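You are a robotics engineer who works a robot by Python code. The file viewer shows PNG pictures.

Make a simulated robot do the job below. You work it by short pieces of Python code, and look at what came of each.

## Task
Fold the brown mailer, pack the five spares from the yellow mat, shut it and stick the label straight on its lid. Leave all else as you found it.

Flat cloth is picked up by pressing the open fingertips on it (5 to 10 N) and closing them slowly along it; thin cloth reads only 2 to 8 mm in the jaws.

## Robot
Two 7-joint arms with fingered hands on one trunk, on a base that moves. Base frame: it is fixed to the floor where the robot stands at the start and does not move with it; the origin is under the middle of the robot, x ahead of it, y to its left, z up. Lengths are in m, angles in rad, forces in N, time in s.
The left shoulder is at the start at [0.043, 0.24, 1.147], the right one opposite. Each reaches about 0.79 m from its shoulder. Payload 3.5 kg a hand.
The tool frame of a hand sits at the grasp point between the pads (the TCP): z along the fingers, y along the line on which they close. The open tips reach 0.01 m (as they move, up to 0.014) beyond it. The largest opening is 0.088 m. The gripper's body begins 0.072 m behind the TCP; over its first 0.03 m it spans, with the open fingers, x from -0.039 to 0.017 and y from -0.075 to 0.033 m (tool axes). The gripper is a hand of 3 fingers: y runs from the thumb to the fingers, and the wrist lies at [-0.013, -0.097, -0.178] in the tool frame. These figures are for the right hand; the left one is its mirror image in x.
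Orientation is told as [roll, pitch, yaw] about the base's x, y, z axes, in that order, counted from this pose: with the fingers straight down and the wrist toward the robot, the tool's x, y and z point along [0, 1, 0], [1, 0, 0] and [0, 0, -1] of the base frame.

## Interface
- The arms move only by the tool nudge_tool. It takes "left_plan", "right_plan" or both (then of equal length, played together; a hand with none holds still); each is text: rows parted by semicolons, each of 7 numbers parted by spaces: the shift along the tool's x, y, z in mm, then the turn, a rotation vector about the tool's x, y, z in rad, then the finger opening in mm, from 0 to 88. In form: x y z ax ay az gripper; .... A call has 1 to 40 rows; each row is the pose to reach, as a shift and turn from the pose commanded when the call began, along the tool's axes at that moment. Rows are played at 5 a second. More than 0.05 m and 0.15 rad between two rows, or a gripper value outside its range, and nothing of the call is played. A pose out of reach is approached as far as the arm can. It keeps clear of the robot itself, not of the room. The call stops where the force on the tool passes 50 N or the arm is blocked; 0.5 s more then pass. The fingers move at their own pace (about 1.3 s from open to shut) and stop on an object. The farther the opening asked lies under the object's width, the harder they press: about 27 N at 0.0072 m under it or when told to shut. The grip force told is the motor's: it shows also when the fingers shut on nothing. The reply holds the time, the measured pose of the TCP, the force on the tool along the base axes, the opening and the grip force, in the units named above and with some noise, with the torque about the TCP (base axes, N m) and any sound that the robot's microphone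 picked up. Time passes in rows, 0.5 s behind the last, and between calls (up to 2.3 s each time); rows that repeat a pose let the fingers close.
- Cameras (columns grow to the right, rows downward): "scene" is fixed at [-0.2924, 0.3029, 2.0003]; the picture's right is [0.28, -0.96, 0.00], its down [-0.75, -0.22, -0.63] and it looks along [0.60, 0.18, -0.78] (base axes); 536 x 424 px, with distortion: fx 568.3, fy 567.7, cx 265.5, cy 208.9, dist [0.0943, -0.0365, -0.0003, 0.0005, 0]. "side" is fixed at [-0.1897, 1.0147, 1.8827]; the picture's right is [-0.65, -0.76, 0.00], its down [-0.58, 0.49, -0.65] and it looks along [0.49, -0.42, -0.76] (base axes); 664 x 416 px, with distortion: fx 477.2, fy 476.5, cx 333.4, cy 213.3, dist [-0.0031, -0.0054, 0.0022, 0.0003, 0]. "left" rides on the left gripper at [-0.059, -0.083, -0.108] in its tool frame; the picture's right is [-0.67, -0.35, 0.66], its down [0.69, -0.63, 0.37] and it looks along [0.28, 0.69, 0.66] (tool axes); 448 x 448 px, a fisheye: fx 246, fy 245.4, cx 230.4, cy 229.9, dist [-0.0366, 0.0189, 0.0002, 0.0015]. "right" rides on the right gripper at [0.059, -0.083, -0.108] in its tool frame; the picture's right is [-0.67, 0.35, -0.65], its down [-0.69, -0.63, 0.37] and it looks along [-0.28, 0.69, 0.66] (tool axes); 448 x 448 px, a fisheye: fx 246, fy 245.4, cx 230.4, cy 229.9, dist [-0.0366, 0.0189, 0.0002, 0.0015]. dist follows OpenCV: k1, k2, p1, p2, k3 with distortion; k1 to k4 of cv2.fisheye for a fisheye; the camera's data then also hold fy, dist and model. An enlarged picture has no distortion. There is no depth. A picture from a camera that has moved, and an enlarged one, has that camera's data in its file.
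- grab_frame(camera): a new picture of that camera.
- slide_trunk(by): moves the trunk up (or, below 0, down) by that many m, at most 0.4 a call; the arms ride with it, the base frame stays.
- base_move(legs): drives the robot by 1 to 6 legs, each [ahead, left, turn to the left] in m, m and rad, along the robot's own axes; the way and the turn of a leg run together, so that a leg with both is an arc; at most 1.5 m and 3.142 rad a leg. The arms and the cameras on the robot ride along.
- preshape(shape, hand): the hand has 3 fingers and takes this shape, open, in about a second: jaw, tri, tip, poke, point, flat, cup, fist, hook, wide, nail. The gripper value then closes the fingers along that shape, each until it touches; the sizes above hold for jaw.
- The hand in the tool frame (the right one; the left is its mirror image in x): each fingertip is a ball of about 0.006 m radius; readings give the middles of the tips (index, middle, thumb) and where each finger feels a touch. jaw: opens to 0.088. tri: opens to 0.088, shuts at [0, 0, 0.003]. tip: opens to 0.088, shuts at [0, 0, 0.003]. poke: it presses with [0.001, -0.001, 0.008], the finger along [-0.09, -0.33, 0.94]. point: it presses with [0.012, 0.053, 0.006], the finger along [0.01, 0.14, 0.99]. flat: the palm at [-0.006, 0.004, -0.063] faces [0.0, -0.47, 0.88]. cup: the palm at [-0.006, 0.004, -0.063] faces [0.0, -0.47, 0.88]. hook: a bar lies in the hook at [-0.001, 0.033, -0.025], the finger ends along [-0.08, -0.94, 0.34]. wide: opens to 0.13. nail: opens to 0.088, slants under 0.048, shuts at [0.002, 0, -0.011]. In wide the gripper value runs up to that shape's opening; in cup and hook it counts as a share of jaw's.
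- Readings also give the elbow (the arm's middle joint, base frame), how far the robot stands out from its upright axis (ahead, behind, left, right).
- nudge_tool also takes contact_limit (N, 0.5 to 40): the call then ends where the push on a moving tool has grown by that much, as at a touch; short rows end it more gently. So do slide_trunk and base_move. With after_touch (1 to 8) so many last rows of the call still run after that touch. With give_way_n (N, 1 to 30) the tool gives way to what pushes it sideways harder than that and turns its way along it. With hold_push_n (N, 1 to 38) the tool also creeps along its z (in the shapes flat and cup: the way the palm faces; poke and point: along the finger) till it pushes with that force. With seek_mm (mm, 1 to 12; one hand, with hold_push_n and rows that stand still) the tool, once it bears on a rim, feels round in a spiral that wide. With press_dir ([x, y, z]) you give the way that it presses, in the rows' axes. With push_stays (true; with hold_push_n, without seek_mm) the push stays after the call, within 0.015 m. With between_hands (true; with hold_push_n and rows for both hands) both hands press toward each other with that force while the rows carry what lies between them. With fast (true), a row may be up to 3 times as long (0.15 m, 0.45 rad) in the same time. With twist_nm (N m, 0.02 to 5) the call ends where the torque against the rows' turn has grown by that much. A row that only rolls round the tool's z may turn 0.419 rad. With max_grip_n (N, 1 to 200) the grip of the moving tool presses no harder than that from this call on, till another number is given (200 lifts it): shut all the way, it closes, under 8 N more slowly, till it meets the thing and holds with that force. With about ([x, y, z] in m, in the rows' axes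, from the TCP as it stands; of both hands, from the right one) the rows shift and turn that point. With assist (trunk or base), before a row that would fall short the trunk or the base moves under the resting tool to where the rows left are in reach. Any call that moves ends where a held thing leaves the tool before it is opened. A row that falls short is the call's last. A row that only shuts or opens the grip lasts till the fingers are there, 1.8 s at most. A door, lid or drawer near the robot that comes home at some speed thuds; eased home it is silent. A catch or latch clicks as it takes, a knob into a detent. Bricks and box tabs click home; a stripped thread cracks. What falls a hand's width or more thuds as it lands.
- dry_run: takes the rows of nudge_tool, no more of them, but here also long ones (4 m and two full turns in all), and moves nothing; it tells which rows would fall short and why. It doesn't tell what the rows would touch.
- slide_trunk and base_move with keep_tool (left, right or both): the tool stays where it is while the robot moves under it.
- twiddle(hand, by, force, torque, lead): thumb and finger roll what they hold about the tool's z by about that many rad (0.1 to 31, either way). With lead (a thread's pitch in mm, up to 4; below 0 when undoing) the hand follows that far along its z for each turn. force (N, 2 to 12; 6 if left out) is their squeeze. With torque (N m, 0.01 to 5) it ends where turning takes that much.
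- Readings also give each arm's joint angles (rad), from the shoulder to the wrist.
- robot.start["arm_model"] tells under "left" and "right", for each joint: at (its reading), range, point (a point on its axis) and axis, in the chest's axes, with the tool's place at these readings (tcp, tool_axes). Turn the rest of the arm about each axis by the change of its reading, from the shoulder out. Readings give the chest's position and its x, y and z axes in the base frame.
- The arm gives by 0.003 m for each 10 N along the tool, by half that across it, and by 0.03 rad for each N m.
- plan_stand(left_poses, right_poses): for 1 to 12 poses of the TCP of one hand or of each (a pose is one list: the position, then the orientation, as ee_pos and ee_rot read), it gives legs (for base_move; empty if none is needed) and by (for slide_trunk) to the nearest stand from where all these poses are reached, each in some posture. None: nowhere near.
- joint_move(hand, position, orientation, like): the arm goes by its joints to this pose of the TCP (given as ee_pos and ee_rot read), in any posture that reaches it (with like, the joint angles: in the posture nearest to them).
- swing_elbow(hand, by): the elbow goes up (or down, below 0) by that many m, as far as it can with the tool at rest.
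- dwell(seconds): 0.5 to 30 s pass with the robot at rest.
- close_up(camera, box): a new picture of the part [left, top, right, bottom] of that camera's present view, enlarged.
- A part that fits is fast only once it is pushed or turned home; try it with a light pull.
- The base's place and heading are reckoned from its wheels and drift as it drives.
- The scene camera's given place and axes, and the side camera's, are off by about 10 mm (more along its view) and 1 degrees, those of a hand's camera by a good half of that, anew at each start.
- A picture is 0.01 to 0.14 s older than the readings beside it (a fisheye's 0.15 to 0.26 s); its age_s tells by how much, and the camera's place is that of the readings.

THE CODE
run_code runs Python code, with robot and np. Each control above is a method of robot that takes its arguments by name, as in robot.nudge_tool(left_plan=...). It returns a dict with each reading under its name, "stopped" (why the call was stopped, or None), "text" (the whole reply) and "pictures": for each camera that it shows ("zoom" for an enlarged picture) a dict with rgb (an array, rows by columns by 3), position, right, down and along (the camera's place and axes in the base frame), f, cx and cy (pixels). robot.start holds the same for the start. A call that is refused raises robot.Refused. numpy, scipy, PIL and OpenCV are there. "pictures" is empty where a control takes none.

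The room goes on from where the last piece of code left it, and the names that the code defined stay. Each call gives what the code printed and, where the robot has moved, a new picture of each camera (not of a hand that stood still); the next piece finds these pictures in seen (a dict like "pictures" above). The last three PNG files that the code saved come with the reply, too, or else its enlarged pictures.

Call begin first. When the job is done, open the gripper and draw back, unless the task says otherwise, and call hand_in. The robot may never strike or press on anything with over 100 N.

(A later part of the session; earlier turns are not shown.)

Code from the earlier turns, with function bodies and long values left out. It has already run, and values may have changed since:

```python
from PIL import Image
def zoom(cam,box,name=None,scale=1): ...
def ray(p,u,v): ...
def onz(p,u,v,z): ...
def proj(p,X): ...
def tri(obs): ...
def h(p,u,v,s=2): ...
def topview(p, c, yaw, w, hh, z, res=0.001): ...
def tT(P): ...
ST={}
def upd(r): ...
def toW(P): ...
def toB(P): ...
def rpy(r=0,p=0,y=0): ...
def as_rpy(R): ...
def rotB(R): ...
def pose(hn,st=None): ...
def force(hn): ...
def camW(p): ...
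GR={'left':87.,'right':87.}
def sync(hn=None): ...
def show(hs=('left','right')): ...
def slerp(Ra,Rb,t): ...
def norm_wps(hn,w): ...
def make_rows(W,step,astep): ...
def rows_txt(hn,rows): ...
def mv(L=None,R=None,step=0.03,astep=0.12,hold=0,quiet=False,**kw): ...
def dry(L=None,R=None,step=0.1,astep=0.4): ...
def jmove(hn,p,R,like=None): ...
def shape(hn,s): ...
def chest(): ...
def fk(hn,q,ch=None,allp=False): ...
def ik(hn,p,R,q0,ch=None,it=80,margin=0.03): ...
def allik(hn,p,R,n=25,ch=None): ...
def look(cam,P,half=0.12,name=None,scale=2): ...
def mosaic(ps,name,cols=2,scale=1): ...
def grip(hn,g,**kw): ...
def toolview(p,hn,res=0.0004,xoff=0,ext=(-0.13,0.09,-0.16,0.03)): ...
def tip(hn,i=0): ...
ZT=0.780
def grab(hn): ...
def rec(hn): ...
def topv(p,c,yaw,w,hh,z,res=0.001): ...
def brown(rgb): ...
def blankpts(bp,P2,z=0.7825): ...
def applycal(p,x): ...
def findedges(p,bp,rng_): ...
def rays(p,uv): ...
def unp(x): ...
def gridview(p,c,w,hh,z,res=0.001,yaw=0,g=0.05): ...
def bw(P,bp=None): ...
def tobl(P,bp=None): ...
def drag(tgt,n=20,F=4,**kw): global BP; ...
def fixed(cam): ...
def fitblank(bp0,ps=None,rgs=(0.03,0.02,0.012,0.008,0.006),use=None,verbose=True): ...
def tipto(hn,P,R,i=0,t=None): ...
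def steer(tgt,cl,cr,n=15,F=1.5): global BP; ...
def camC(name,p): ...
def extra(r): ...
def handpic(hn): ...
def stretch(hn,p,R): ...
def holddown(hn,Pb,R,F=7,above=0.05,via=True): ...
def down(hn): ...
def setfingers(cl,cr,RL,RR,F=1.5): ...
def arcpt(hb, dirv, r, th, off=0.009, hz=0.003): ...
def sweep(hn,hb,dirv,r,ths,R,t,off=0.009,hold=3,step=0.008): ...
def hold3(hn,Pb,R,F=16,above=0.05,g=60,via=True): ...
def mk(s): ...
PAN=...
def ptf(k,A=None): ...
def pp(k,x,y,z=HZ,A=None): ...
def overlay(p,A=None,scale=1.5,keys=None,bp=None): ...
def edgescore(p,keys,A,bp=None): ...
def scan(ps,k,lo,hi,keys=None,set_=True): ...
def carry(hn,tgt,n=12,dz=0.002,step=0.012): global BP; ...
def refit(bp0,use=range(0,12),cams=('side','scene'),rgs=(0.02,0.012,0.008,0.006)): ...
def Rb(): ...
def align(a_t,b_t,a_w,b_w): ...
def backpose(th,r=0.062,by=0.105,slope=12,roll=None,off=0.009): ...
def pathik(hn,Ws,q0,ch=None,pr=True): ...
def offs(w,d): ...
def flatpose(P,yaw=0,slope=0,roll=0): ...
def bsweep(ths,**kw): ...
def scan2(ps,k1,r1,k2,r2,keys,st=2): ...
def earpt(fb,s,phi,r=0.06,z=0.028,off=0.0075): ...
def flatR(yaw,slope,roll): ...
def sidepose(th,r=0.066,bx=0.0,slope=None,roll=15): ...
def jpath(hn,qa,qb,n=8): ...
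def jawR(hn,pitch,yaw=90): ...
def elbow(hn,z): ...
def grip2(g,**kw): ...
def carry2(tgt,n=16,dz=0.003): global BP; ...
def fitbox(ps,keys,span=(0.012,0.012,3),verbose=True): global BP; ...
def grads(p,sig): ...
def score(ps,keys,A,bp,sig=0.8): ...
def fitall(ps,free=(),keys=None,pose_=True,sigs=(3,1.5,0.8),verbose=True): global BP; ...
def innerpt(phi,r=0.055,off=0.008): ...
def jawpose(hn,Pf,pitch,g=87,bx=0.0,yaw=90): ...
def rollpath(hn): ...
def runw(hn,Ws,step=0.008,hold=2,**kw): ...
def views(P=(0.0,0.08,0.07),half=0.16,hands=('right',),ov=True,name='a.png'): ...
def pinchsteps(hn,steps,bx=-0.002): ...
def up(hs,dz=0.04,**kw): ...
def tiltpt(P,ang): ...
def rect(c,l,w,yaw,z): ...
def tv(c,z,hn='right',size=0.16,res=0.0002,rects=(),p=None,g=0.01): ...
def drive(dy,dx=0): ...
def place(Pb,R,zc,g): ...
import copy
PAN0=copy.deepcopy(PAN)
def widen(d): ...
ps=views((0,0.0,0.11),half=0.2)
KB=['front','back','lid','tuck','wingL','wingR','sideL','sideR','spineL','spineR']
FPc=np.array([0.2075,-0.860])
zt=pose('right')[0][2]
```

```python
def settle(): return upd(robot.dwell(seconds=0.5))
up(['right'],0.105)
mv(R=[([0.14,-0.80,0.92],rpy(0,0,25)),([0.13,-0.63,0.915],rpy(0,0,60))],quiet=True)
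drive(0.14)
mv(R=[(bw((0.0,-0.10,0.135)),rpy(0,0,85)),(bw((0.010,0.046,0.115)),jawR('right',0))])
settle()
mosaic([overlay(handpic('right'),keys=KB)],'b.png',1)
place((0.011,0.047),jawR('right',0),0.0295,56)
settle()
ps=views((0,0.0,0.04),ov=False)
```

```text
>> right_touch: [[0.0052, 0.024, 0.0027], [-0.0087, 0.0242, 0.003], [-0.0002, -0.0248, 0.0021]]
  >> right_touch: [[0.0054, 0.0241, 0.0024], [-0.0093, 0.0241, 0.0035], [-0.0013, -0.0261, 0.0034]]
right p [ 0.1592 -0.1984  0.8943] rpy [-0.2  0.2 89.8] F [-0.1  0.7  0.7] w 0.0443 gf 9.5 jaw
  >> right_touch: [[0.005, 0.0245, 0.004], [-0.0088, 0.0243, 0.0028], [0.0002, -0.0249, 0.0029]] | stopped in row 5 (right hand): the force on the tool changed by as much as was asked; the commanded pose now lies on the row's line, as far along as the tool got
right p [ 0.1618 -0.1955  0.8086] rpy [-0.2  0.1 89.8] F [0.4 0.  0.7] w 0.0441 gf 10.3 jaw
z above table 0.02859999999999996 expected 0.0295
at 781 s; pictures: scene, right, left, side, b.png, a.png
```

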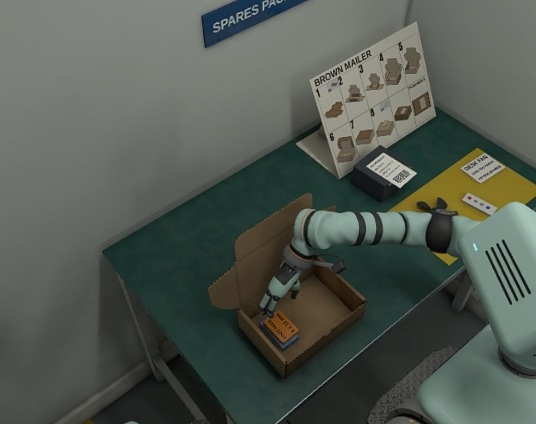

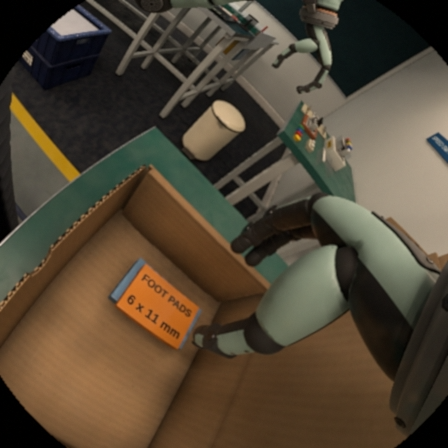

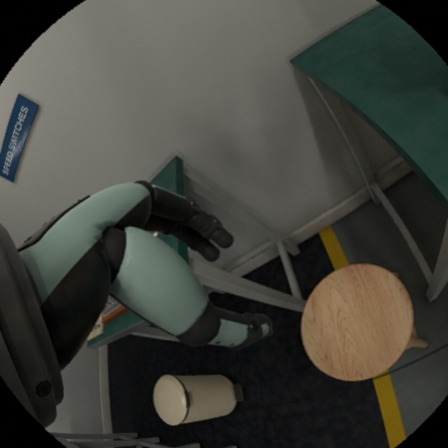

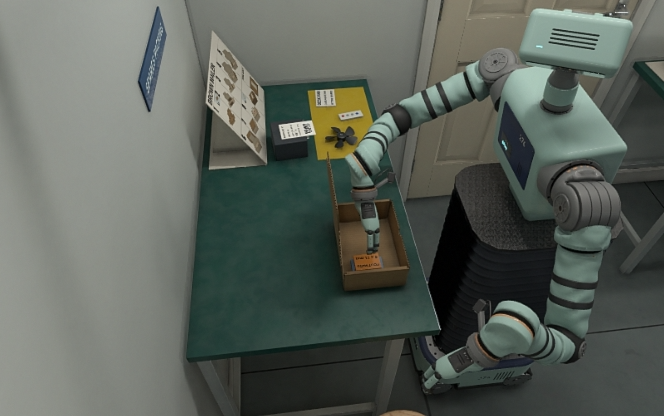

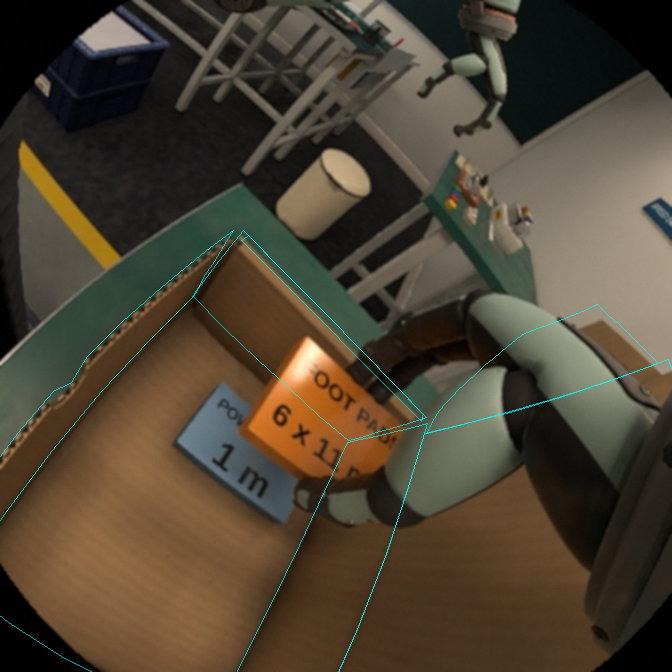

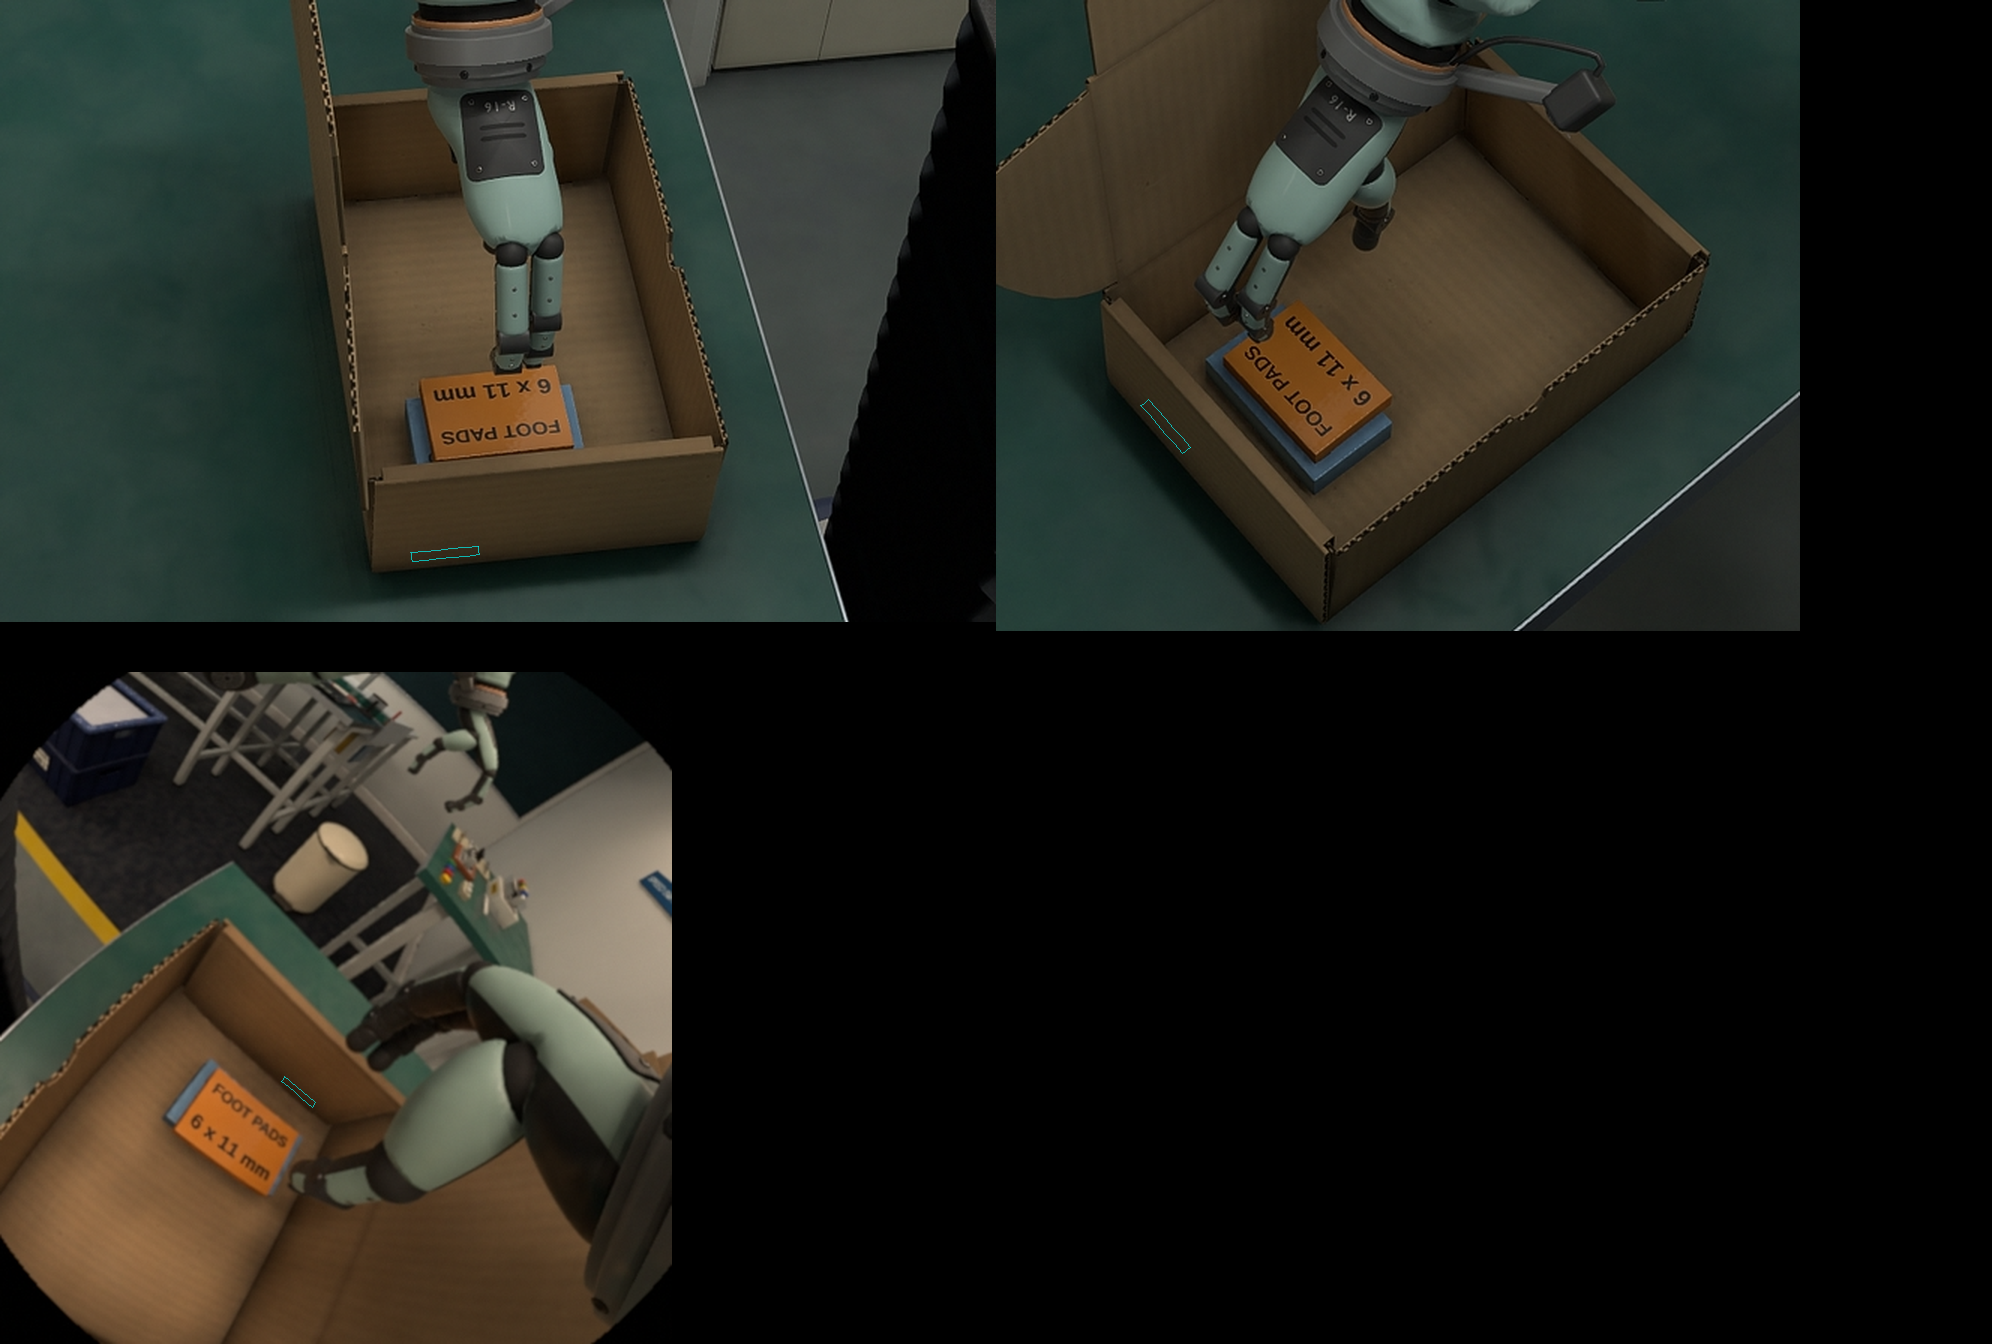

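```python
mv(R=[(bw((0.0,-0.10,0.135)),rpy(0,0,80)),([0.13,-0.55,0.92],rpy(0,0,20))],quiet=True)
drive(-0.04)
RMc=np.array([0.111,-0.8625])
W_=[([0.13,-0.75,0.91],rpy(0,0,-35)),([RMc[0],RMc[1],0.88],rpy(0,0,-80.5)),([RMc[0],RMc[1],0.825],rpy(0,0,-80.5))]
print(dry(R=W_))
```

```text
every row is in reach
right fingertips at the last pose, as now bent (base frame): [[0.878, 0.036, 0.822], [0.872, 0.023, 0.822], [0.813, 0.06, 0.822]]
{'stopped': None, 'text': 'every row is in reach\nright fingertips at the last pose, as now bent (base frame): [[0.878, 0.036, 0.822], [0.872, 0.023, 0.822], [0.813, 0.06, 0.822]]', 'every row is in reach': '', 'right fingertips at the last pose, as now bent (base frame)': [[0.878, 0.036, 0.822], [0.872, 0.023, 0.822], [0.813, 0.06, 0.822]], 'pictures': {}}
at 785 s; pictures: scene, right, left, side
```

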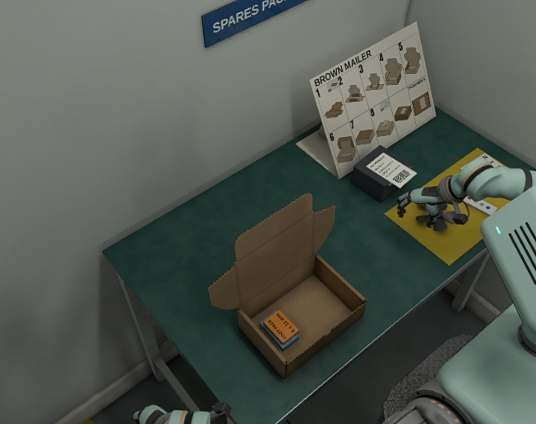

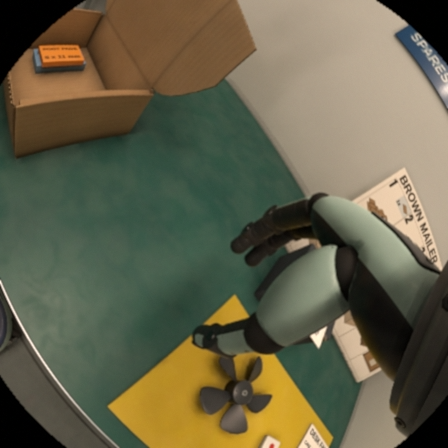

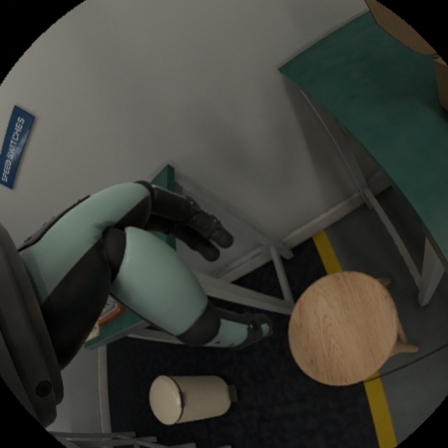

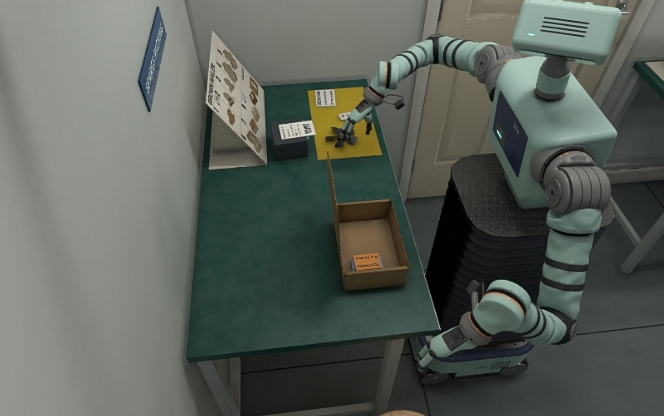

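```python
grip('right',52)
mv(R=W_);settle()
print(toW(ST['right_elbow']),ST['right_joint angles'])
Image.fromarray(tv(RMc,0.791,rects=[rect(RMc,0.09,0.035,9.5,0)])).save('b.png')
```

```text
right p [ 0.1099 -0.8615  0.8269] rpy [  0.   -0.1 -80.4] F [-0.6 -1.  -0.1] w 0.0526 gf 0.1 jaw
[-0.1962 -0.8328  1.0476] [0.236, 1.203, -0.293, 1.747, 1.157, -1.92, 2.379]
at 790 s; pictures: scene, right, side, b.png
```

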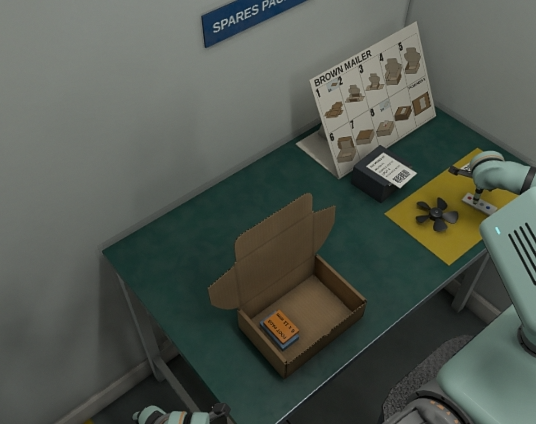

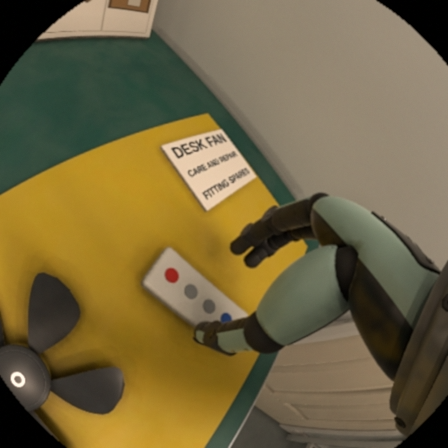

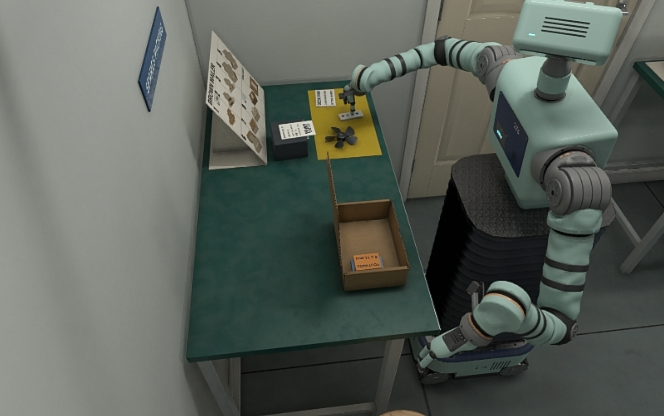

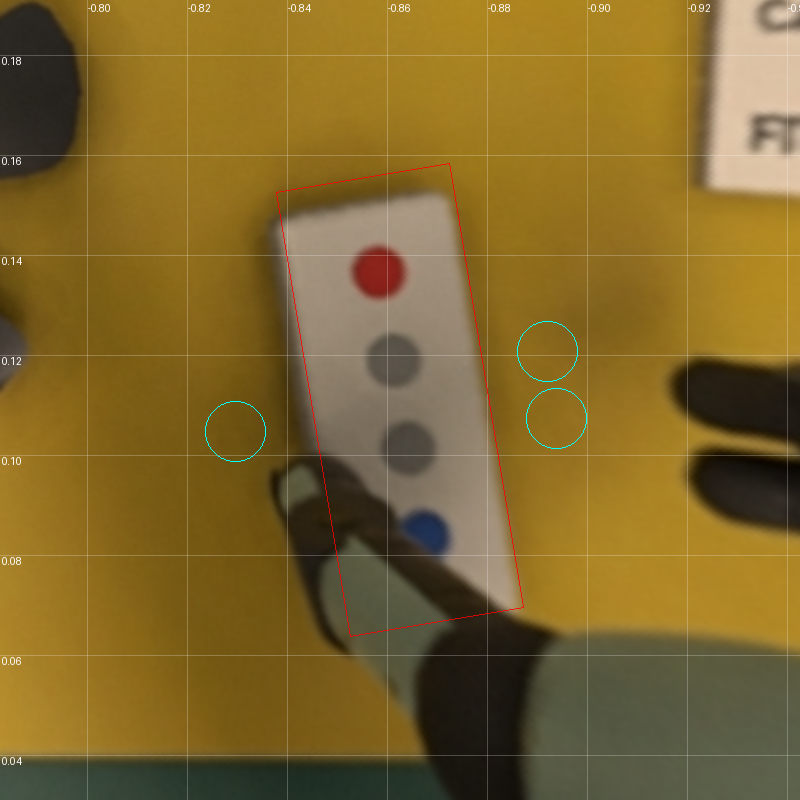

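```python
Rr_=rpy(0,0,-80.5);c=[0.1085,-0.8625]
mv(R=([*c,0.800],Rr_),quiet=True)
r=mv(R=([*c,0.786],),step=0.002,contact_limit=2)
zt=pose('right')[0][2];print('touch z',zt,ST['right_fingertips'],ST.get('right_touch'))
mv(R=([*c,zt+0.0005],),quiet=True)
r=grip('right',22,max_grip_n=10);show()
up(['right'],0.02);show()
print(ST['right_touch'])
```

```text
>> right_touch: [[0.0075, 0.0337, 0.0095], -, -] | stopped in row 6 (right hand): the force on the tool changed by as much as was asked; the commanded pose now lies on the row's line, as far along as the tool got
right p [ 0.1096 -0.8618  0.7902] rpy [  0.   -0.1 -80.3] F [0.2 0.  0.1] w 0.0524 gf 0.0 jaw
touch z 0.7902 [[0.0054, 0.0318, 0.0029], [-0.0081, 0.0314, 0.0033], [0.0001, -0.0324, 0.0032]] [[0.0075, 0.0337, 0.0095], None, None]
left p [0.0868 0.155  0.9406] rpy [ 0.1  0.1 14.5] F [ 0.3  1.2 -1.3] w 0.0504 gf 0.2 jaw
right p [ 0.1081 -0.8638  0.7944] rpy [  0.   -0.1 -80.4] F [-0.7 -1.1  0.7] w 0.0323 gf 9.4 jaw
left p [0.0866 0.1551 0.9407] rpy [ 0.1  0.1 14.5] F [ 0.2 -1.2  0.6] w 0.0504 gf 0.1 jaw
right p [ 0.1066 -0.8644  0.8111] rpy [  0.1  -0.1 -80.4] F [-1.1 -0.2 -0.4] w 0.0321 gf 9.9 jaw
[[0.0048, 0.018, 0.0027], [-0.0104, 0.0177, 0.0033], [-0.0008, -0.0184, 0.0019]]
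at 795 s; pictures: scene, right, side
```

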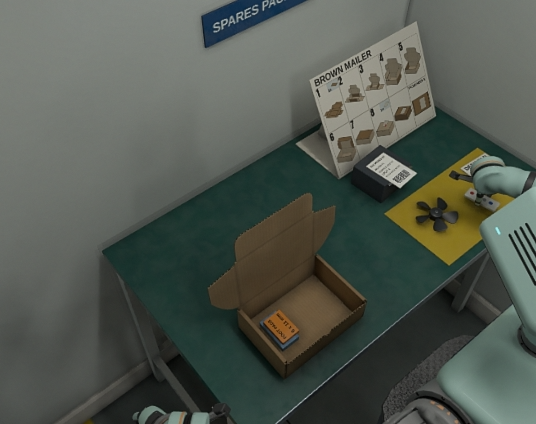

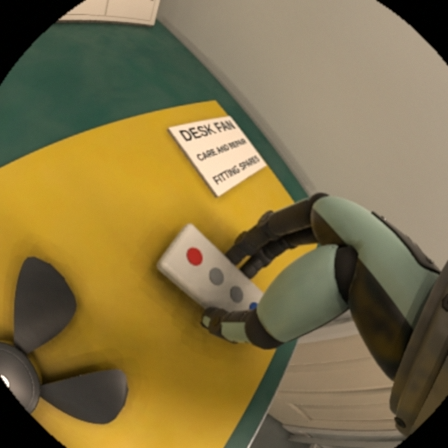

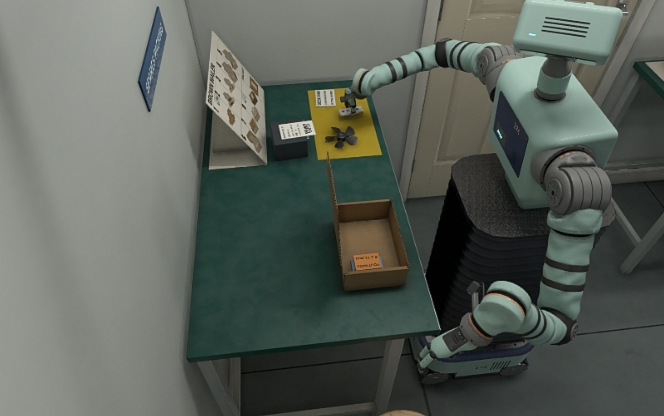

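```python
def place(Pb,R,zc,g,under=0.007):
    r=mv(R=(bw((Pb[0],Pb[1],zc+0.010)),R),step=0.015,contact_limit=5,quiet=True)
    if r['stopped']: show();raise RuntimeError('early')
    r=mv(R=(bw((Pb[0],Pb[1],zc-under)),R),step=0.002,contact_limit=2.0)
    print('z above table',pose('right')[0][2]-ZT,'expected',zc)
    if not r['stopped']: raise RuntimeError('no touch')
    grip('right',g)
    up(['right'],0.125-(pose('right')[0][2]-ZT))
up(['right'],0.10)
mv(R=[([0.13,-0.75,0.915],rpy(0,0,-30)),([0.14,-0.65,0.915],rpy(0,0,20)),([0.13,-0.55,0.915],rpy(0,0,60))],quiet=True)
drive(0.04)
mv(R=[(bw((0.0,-0.10,0.135)),rpy(0,0,85)),(bw((0.010,0.046,0.115)),jawR('right',0))])
place((0.011,0.047),jawR('right',0),0.040,44)
settle()
ps=views((0,0.0,0.04),ov=False)
```

```text
>> right_touch: [[0.0048, 0.0165, 0.0026], [-0.0085, 0.0169, 0.0028], [-0.0001, -0.0193, 0.0031]]
  >> right_touch: [[0.0052, 0.017, 0.003], [-0.0091, 0.0166, 0.0023], [0.0004, -0.0185, 0.0025]]
right p [ 0.1601 -0.1966  0.8954] rpy [-0.2 -0.1 89.8] F [ 0.1 -0.5  0.6] w 0.0318 gf 10.0 jaw
  >> right_touch: [[0.0062, 0.0169, 0.0038], [-0.0102, 0.0171, 0.0022], [-0.0019, -0.0185, 0.0023]] | stopped in row 8 (right hand): the force on the tool changed by as much as was asked; the commanded pose now lies on the row's line, as far along as the tool got
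right p [ 0.1625 -0.1966  0.819 ] rpy [ 0.1 -0.2 89.7] F [0.4 0.1 0.7] w 0.0323 gf 10.0 jaw
z above table 0.038999999999999924 expected 0.04
at 813 s; pictures: scene, right, left, side, a.png
```

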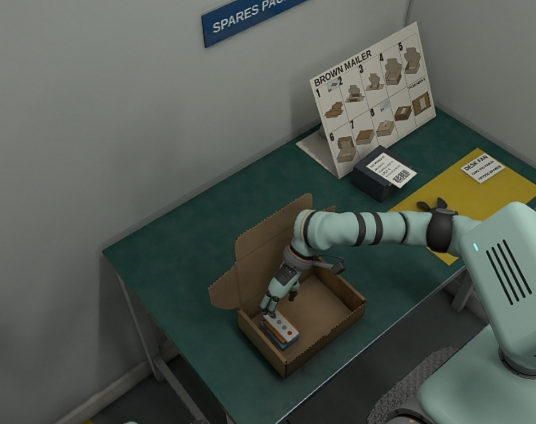

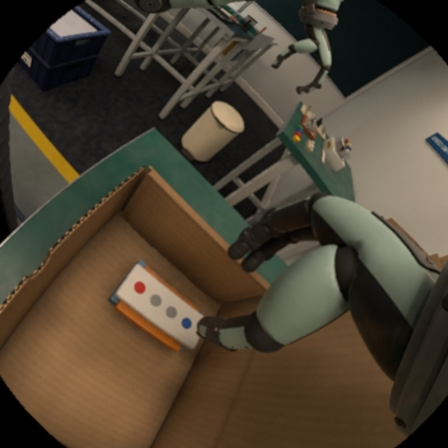

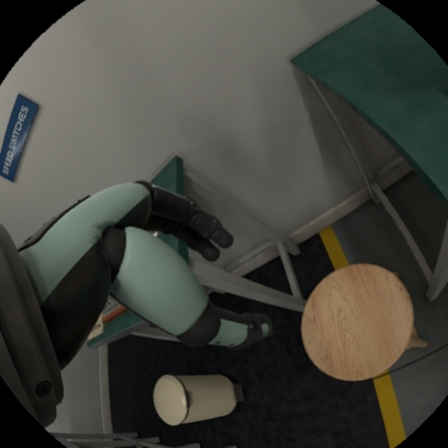

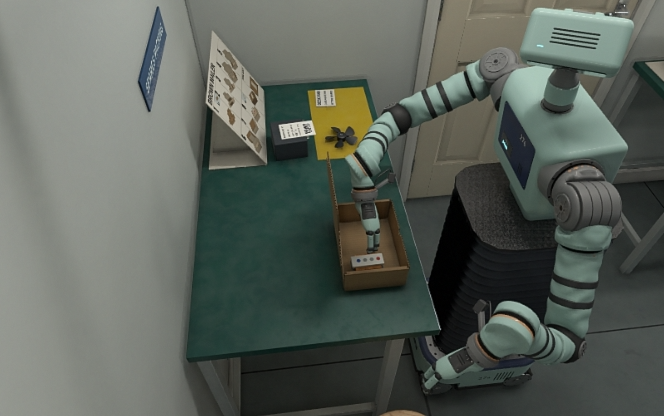

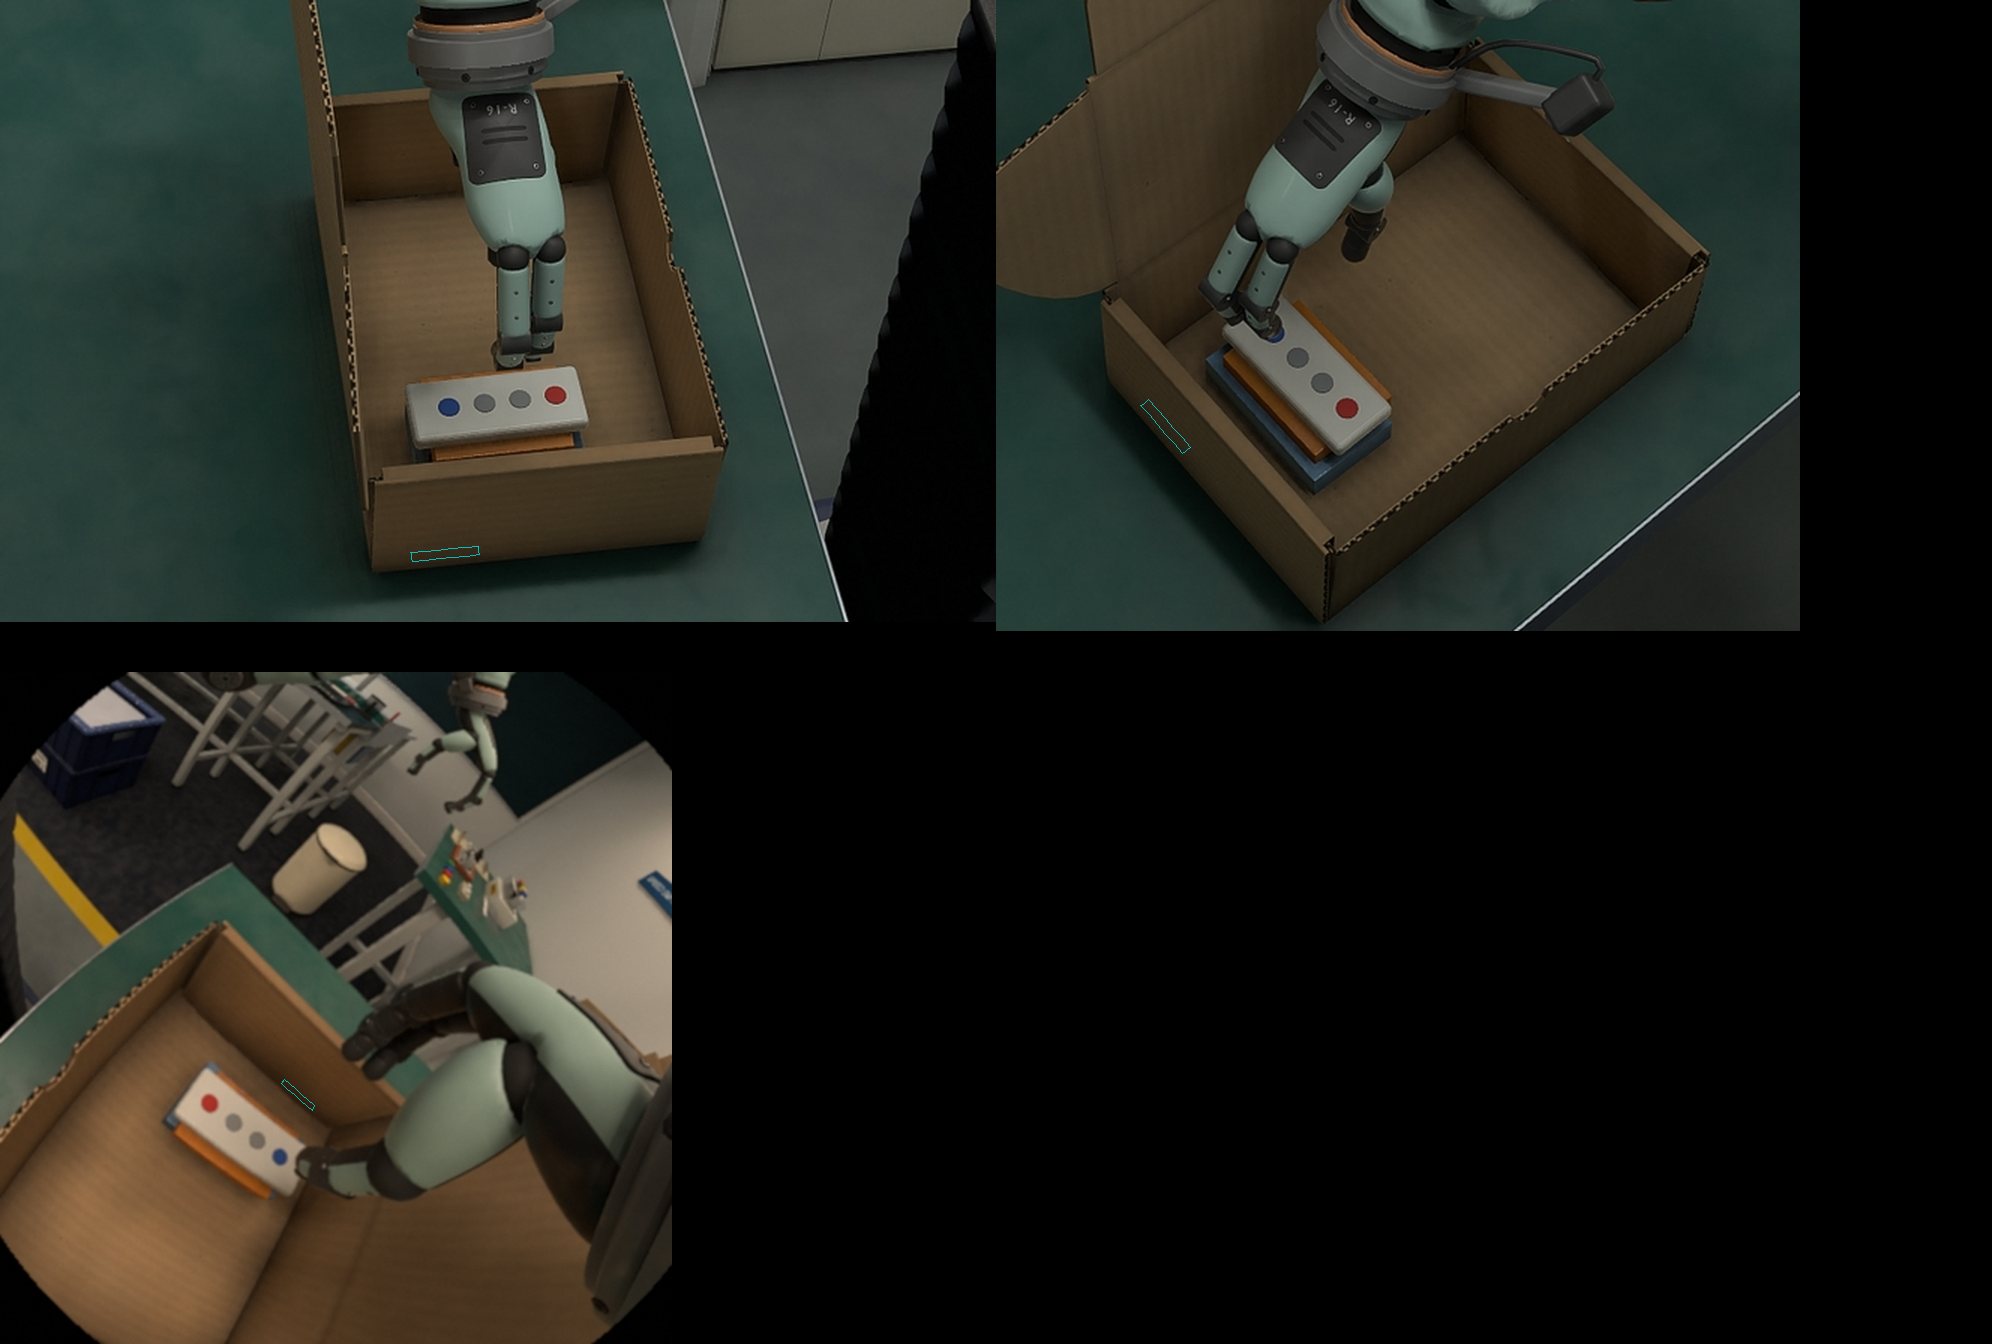

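```python
mv(R=[(bw((0.0,-0.10,0.135)),rpy(0,0,80)),([0.14,-0.58,0.92],rpy(0,0,20)),([0.14,-0.68,0.91],rpy(0,0,5))],quiet=True)
print(toW(ST['right_elbow']))
drive(-0.17)
BKc=np.array([0.189,-0.983])
grip('right',88)
mv(R=[([BKc[0],BKc[1],0.88],rpy(0,0,-4.5)),([BKc[0],BKc[1],0.82],rpy(0,0,-4.5))]);settle()
print(toW(ST['right_elbow']),ST['right_joint angles'],ST['right_fingertips'])
Image.fromarray(tv(BKc,0.786,rects=[rect(BKc,0.074,0.105,-4.5,0)])).save('b.png')
look('side',[0.19,-0.98,0.80],0.08,'a.png',1.5);
```

```text
[-0.2256 -0.8086  1.0899]
right p [ 0.1907 -0.9858  0.8213] rpy [ 0.1  0.1 -4.5] F [-0.2  0.2  0.4] w 0.0858 gf 0.1 jaw
[-0.1901 -0.9574  1.0357] [0.253, 1.159, -0.162, 1.412, 1.386, -0.97, 0.332] [[0.0055, 0.0498, 0.0021], [-0.0084, 0.0509, 0.0031], [0.0, -0.0496, 0.0008]]
at 824 s; pictures: scene, right, left, side, b.png, a.png
```

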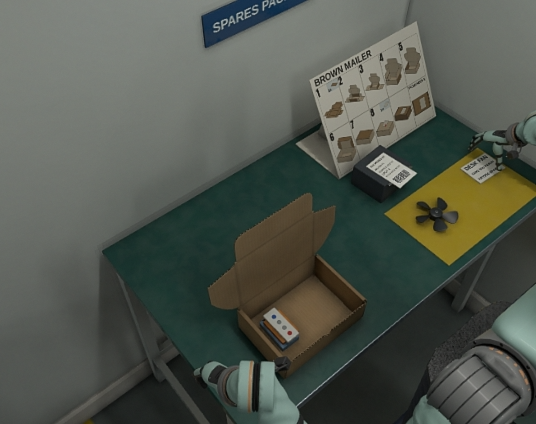

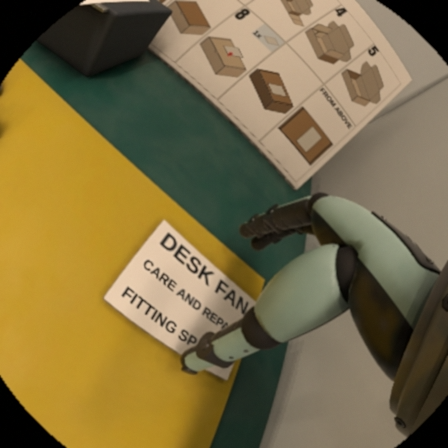

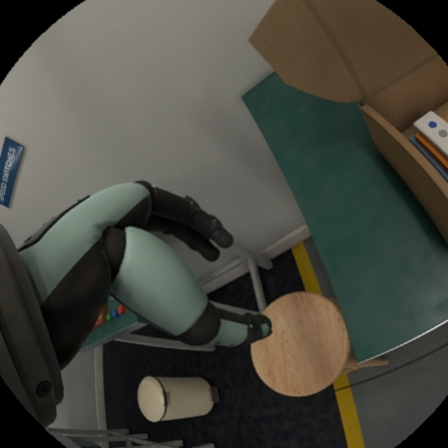

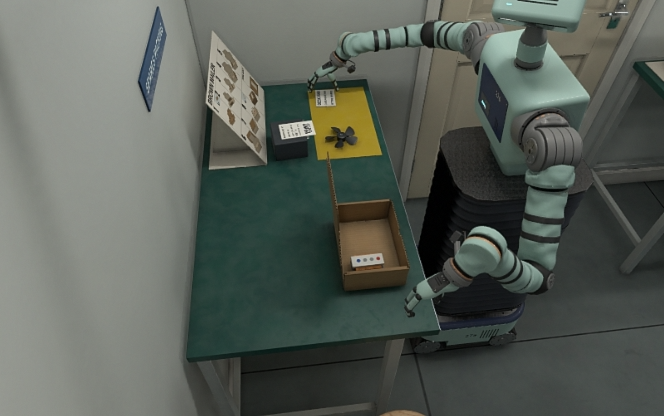

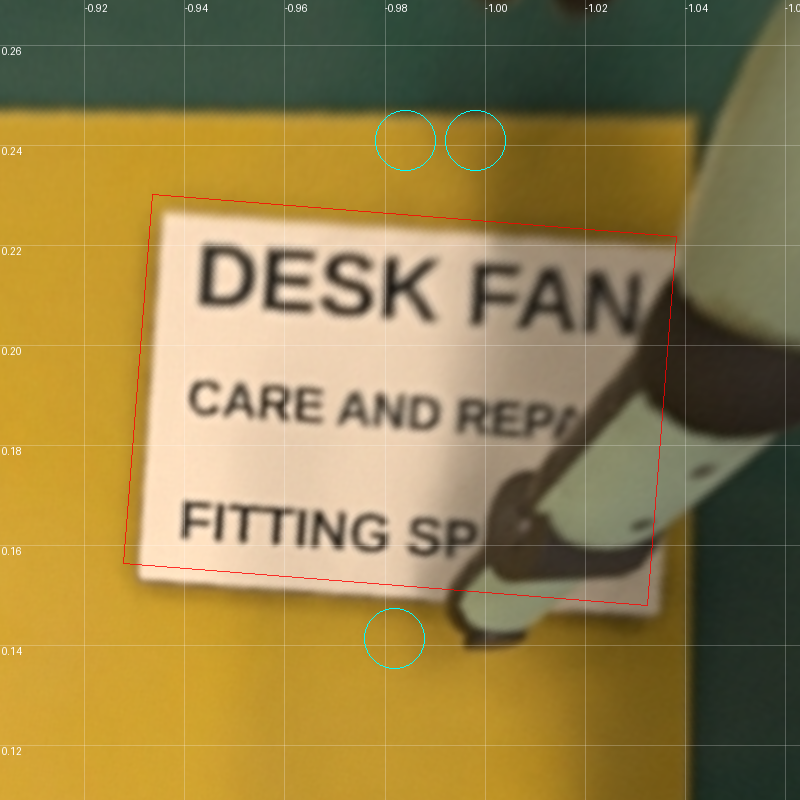

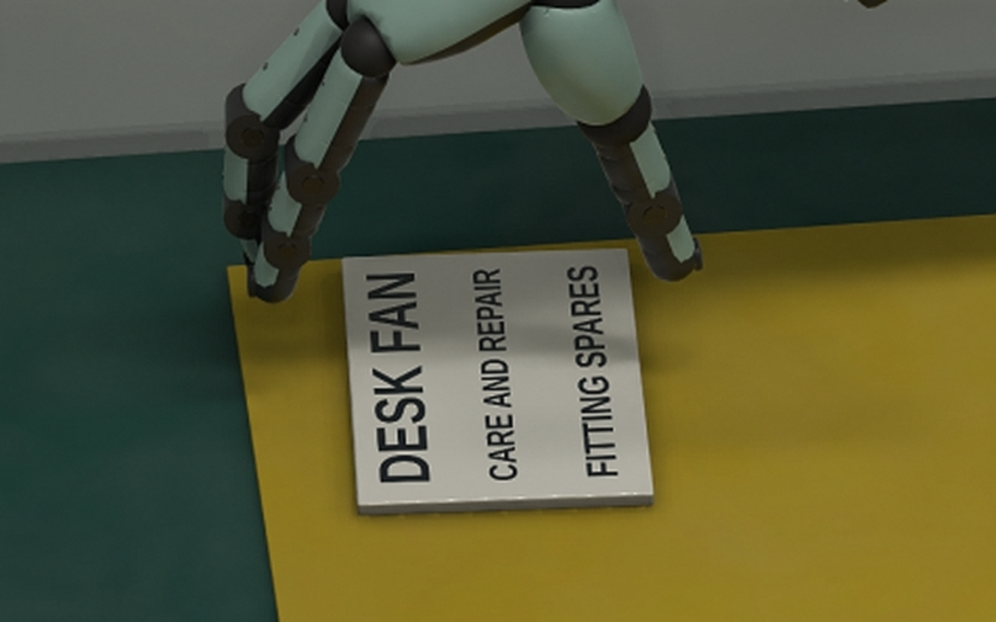

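```python
Rr_=rpy(0,-1,-4.5);c=[0.186,-0.984]
mv(R=([*c,0.798],Rr_),quiet=True)
r=mv(R=([*c,0.785],),step=0.002,contact_limit=2)
zt=pose('right')[0][2];print('touch z',zt,ST['right_fingertips'],ST.get('right_touch'))
r=mv(R=(None,),hold=5,hold_push_n=3,press_dir=down('right'));print(ST.get('right_touch'))
r=upd(robot.nudge_tool(right_plan=';'.join(['0 0 0 0 0 0 55']*7),hold_push_n=2.5,max_grip_n=8));GR['right']=55;extra(r);show();sync()
print(ST['right_fingertips'])
mv(R=(pose('right')[0]+[0,0,0.016],),step=0.008)
print(ST['right_touch']);settle()
look('side',[0.19,-0.98,0.80],0.08,'a.png',1.5);
```

```text
>> stopped in row 6 (right hand): the force on the tool changed by as much as was asked; the commanded pose now lies on the row's line, as far along as the tool got
right p [ 0.1856 -0.9824  0.7907] rpy [-0.1 -1.  -4.5] F [0.4 0.1 1.1] w 0.0858 gf 0.1 jaw
touch z 0.7907 [[0.0055, 0.0498, 0.0021], [-0.0084, 0.0509, 0.0031], [0.0, -0.0496, 0.0008]] [[0.0062, 0.0169, 0.0038], [-0.0102, 0.0171, 0.0022], [-0.0019, -0.0185, 0.0023]]
  >> right_touch: [-, [-0.0072, 0.0526, 0.0106], [-0.0001, -0.0518, 0.007]]
right p [ 0.1851 -0.9825  0.7904] rpy [-0.1 -1.4 -4.5] F [0.1 0.6 4. ] w 0.0858 gf 0.1 jaw
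[None, [-0.0072, 0.0526, 0.0106], [-0.0001, -0.0518, 0.007]]
  >> right_touch: [[0.0057, 0.0342, 0.0075], -, [-0.0007, -0.0391, 0.007]]
left p [0.084  0.0268 0.9405] rpy [-0.1  0.1 14.6] F [ 0.2 -0.2  0.2] w 0.0504 gf 0.0 jaw
right p [ 0.1853 -0.9818  0.7942] rpy [-0.1 -1.1 -4.5] F [-2.2  0.1  5.4] w 0.0636 gf 4.8 jaw
[[0.0047, 0.0328, 0.003], [-0.0091, 0.0398, 0.0031], [0.0001, -0.0404, 0.0028]]
  >> stopped in row 2 (right hand): the held thing left the tool; the commanded pose is now the measured one
right p [ 0.1849 -0.982   0.804 ] rpy [-0.1 -0.9 -4.5] F [-0.4 -0.4  0.5] w 0.0546 gf 0.0 jaw
[[0.0057, 0.0342, 0.0075], None, [-0.0007, -0.0391, 0.007]]
at 832 s; pictures: scene, right, side, a.png
```

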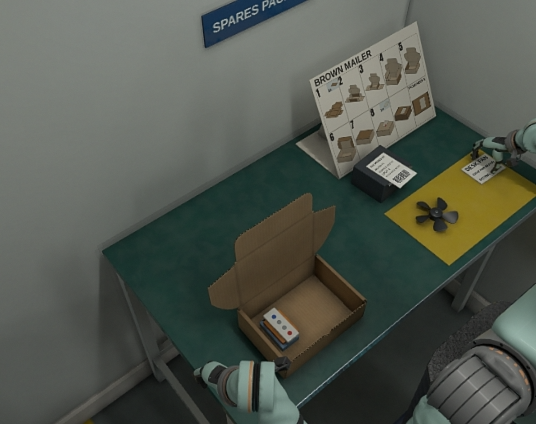

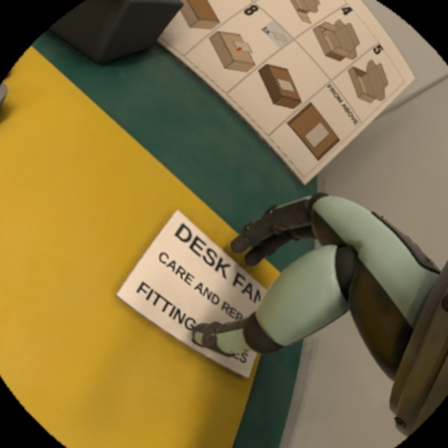

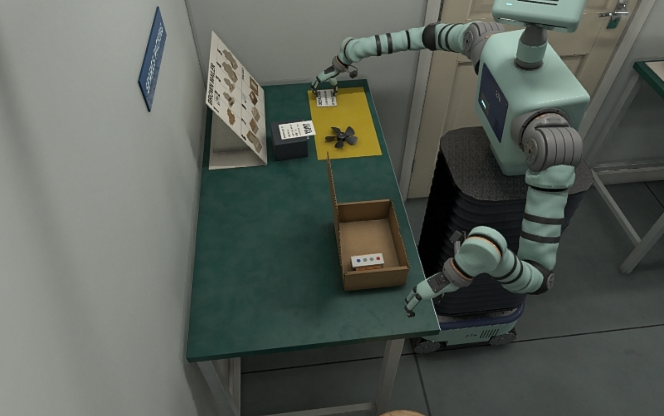

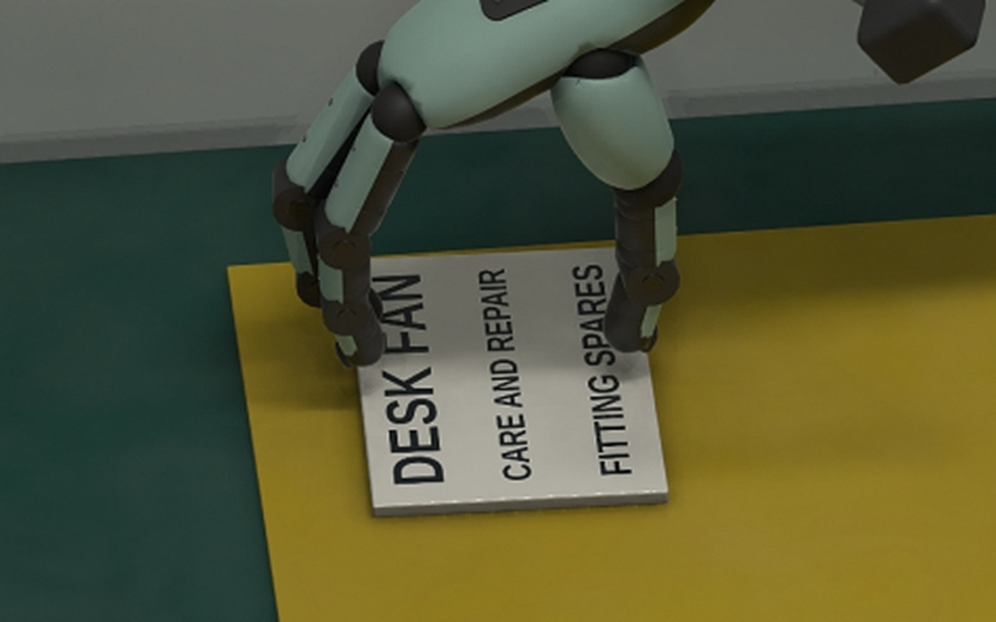

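```python
mv(R=([0.184,-0.983,0.825],rpy(0,0,-4.5)),quiet=True)
shape('right','nail')
ims=[]
for g in (88,72,60):
    grip('right',g);settle();print(g,ST['right_gripper_width'],ST['right_fingertips'])
    ims.append(look('side',[0.185,-0.98,0.83],0.05))
mosaic(ims,'a.png',2,1.3)
```

```text
88 0.0762 [[0.0001, 0.0496, 0.0018], [-0.0079, -0.0042, -0.0389], [-0.0005, -0.0501, 0.0003]]
72 0.0726 [[0.0002, 0.0421, 0.0032], [-0.0079, -0.003, -0.039], [-0.0008, -0.0434, 0.0025]]
60 0.0598 [[-0.0002, 0.0365, -0.0033], [-0.0079, -0.003, -0.039], [0.0009, -0.0362, -0.0044]]
at 840 s; pictures: scene, right, side, a.png
```

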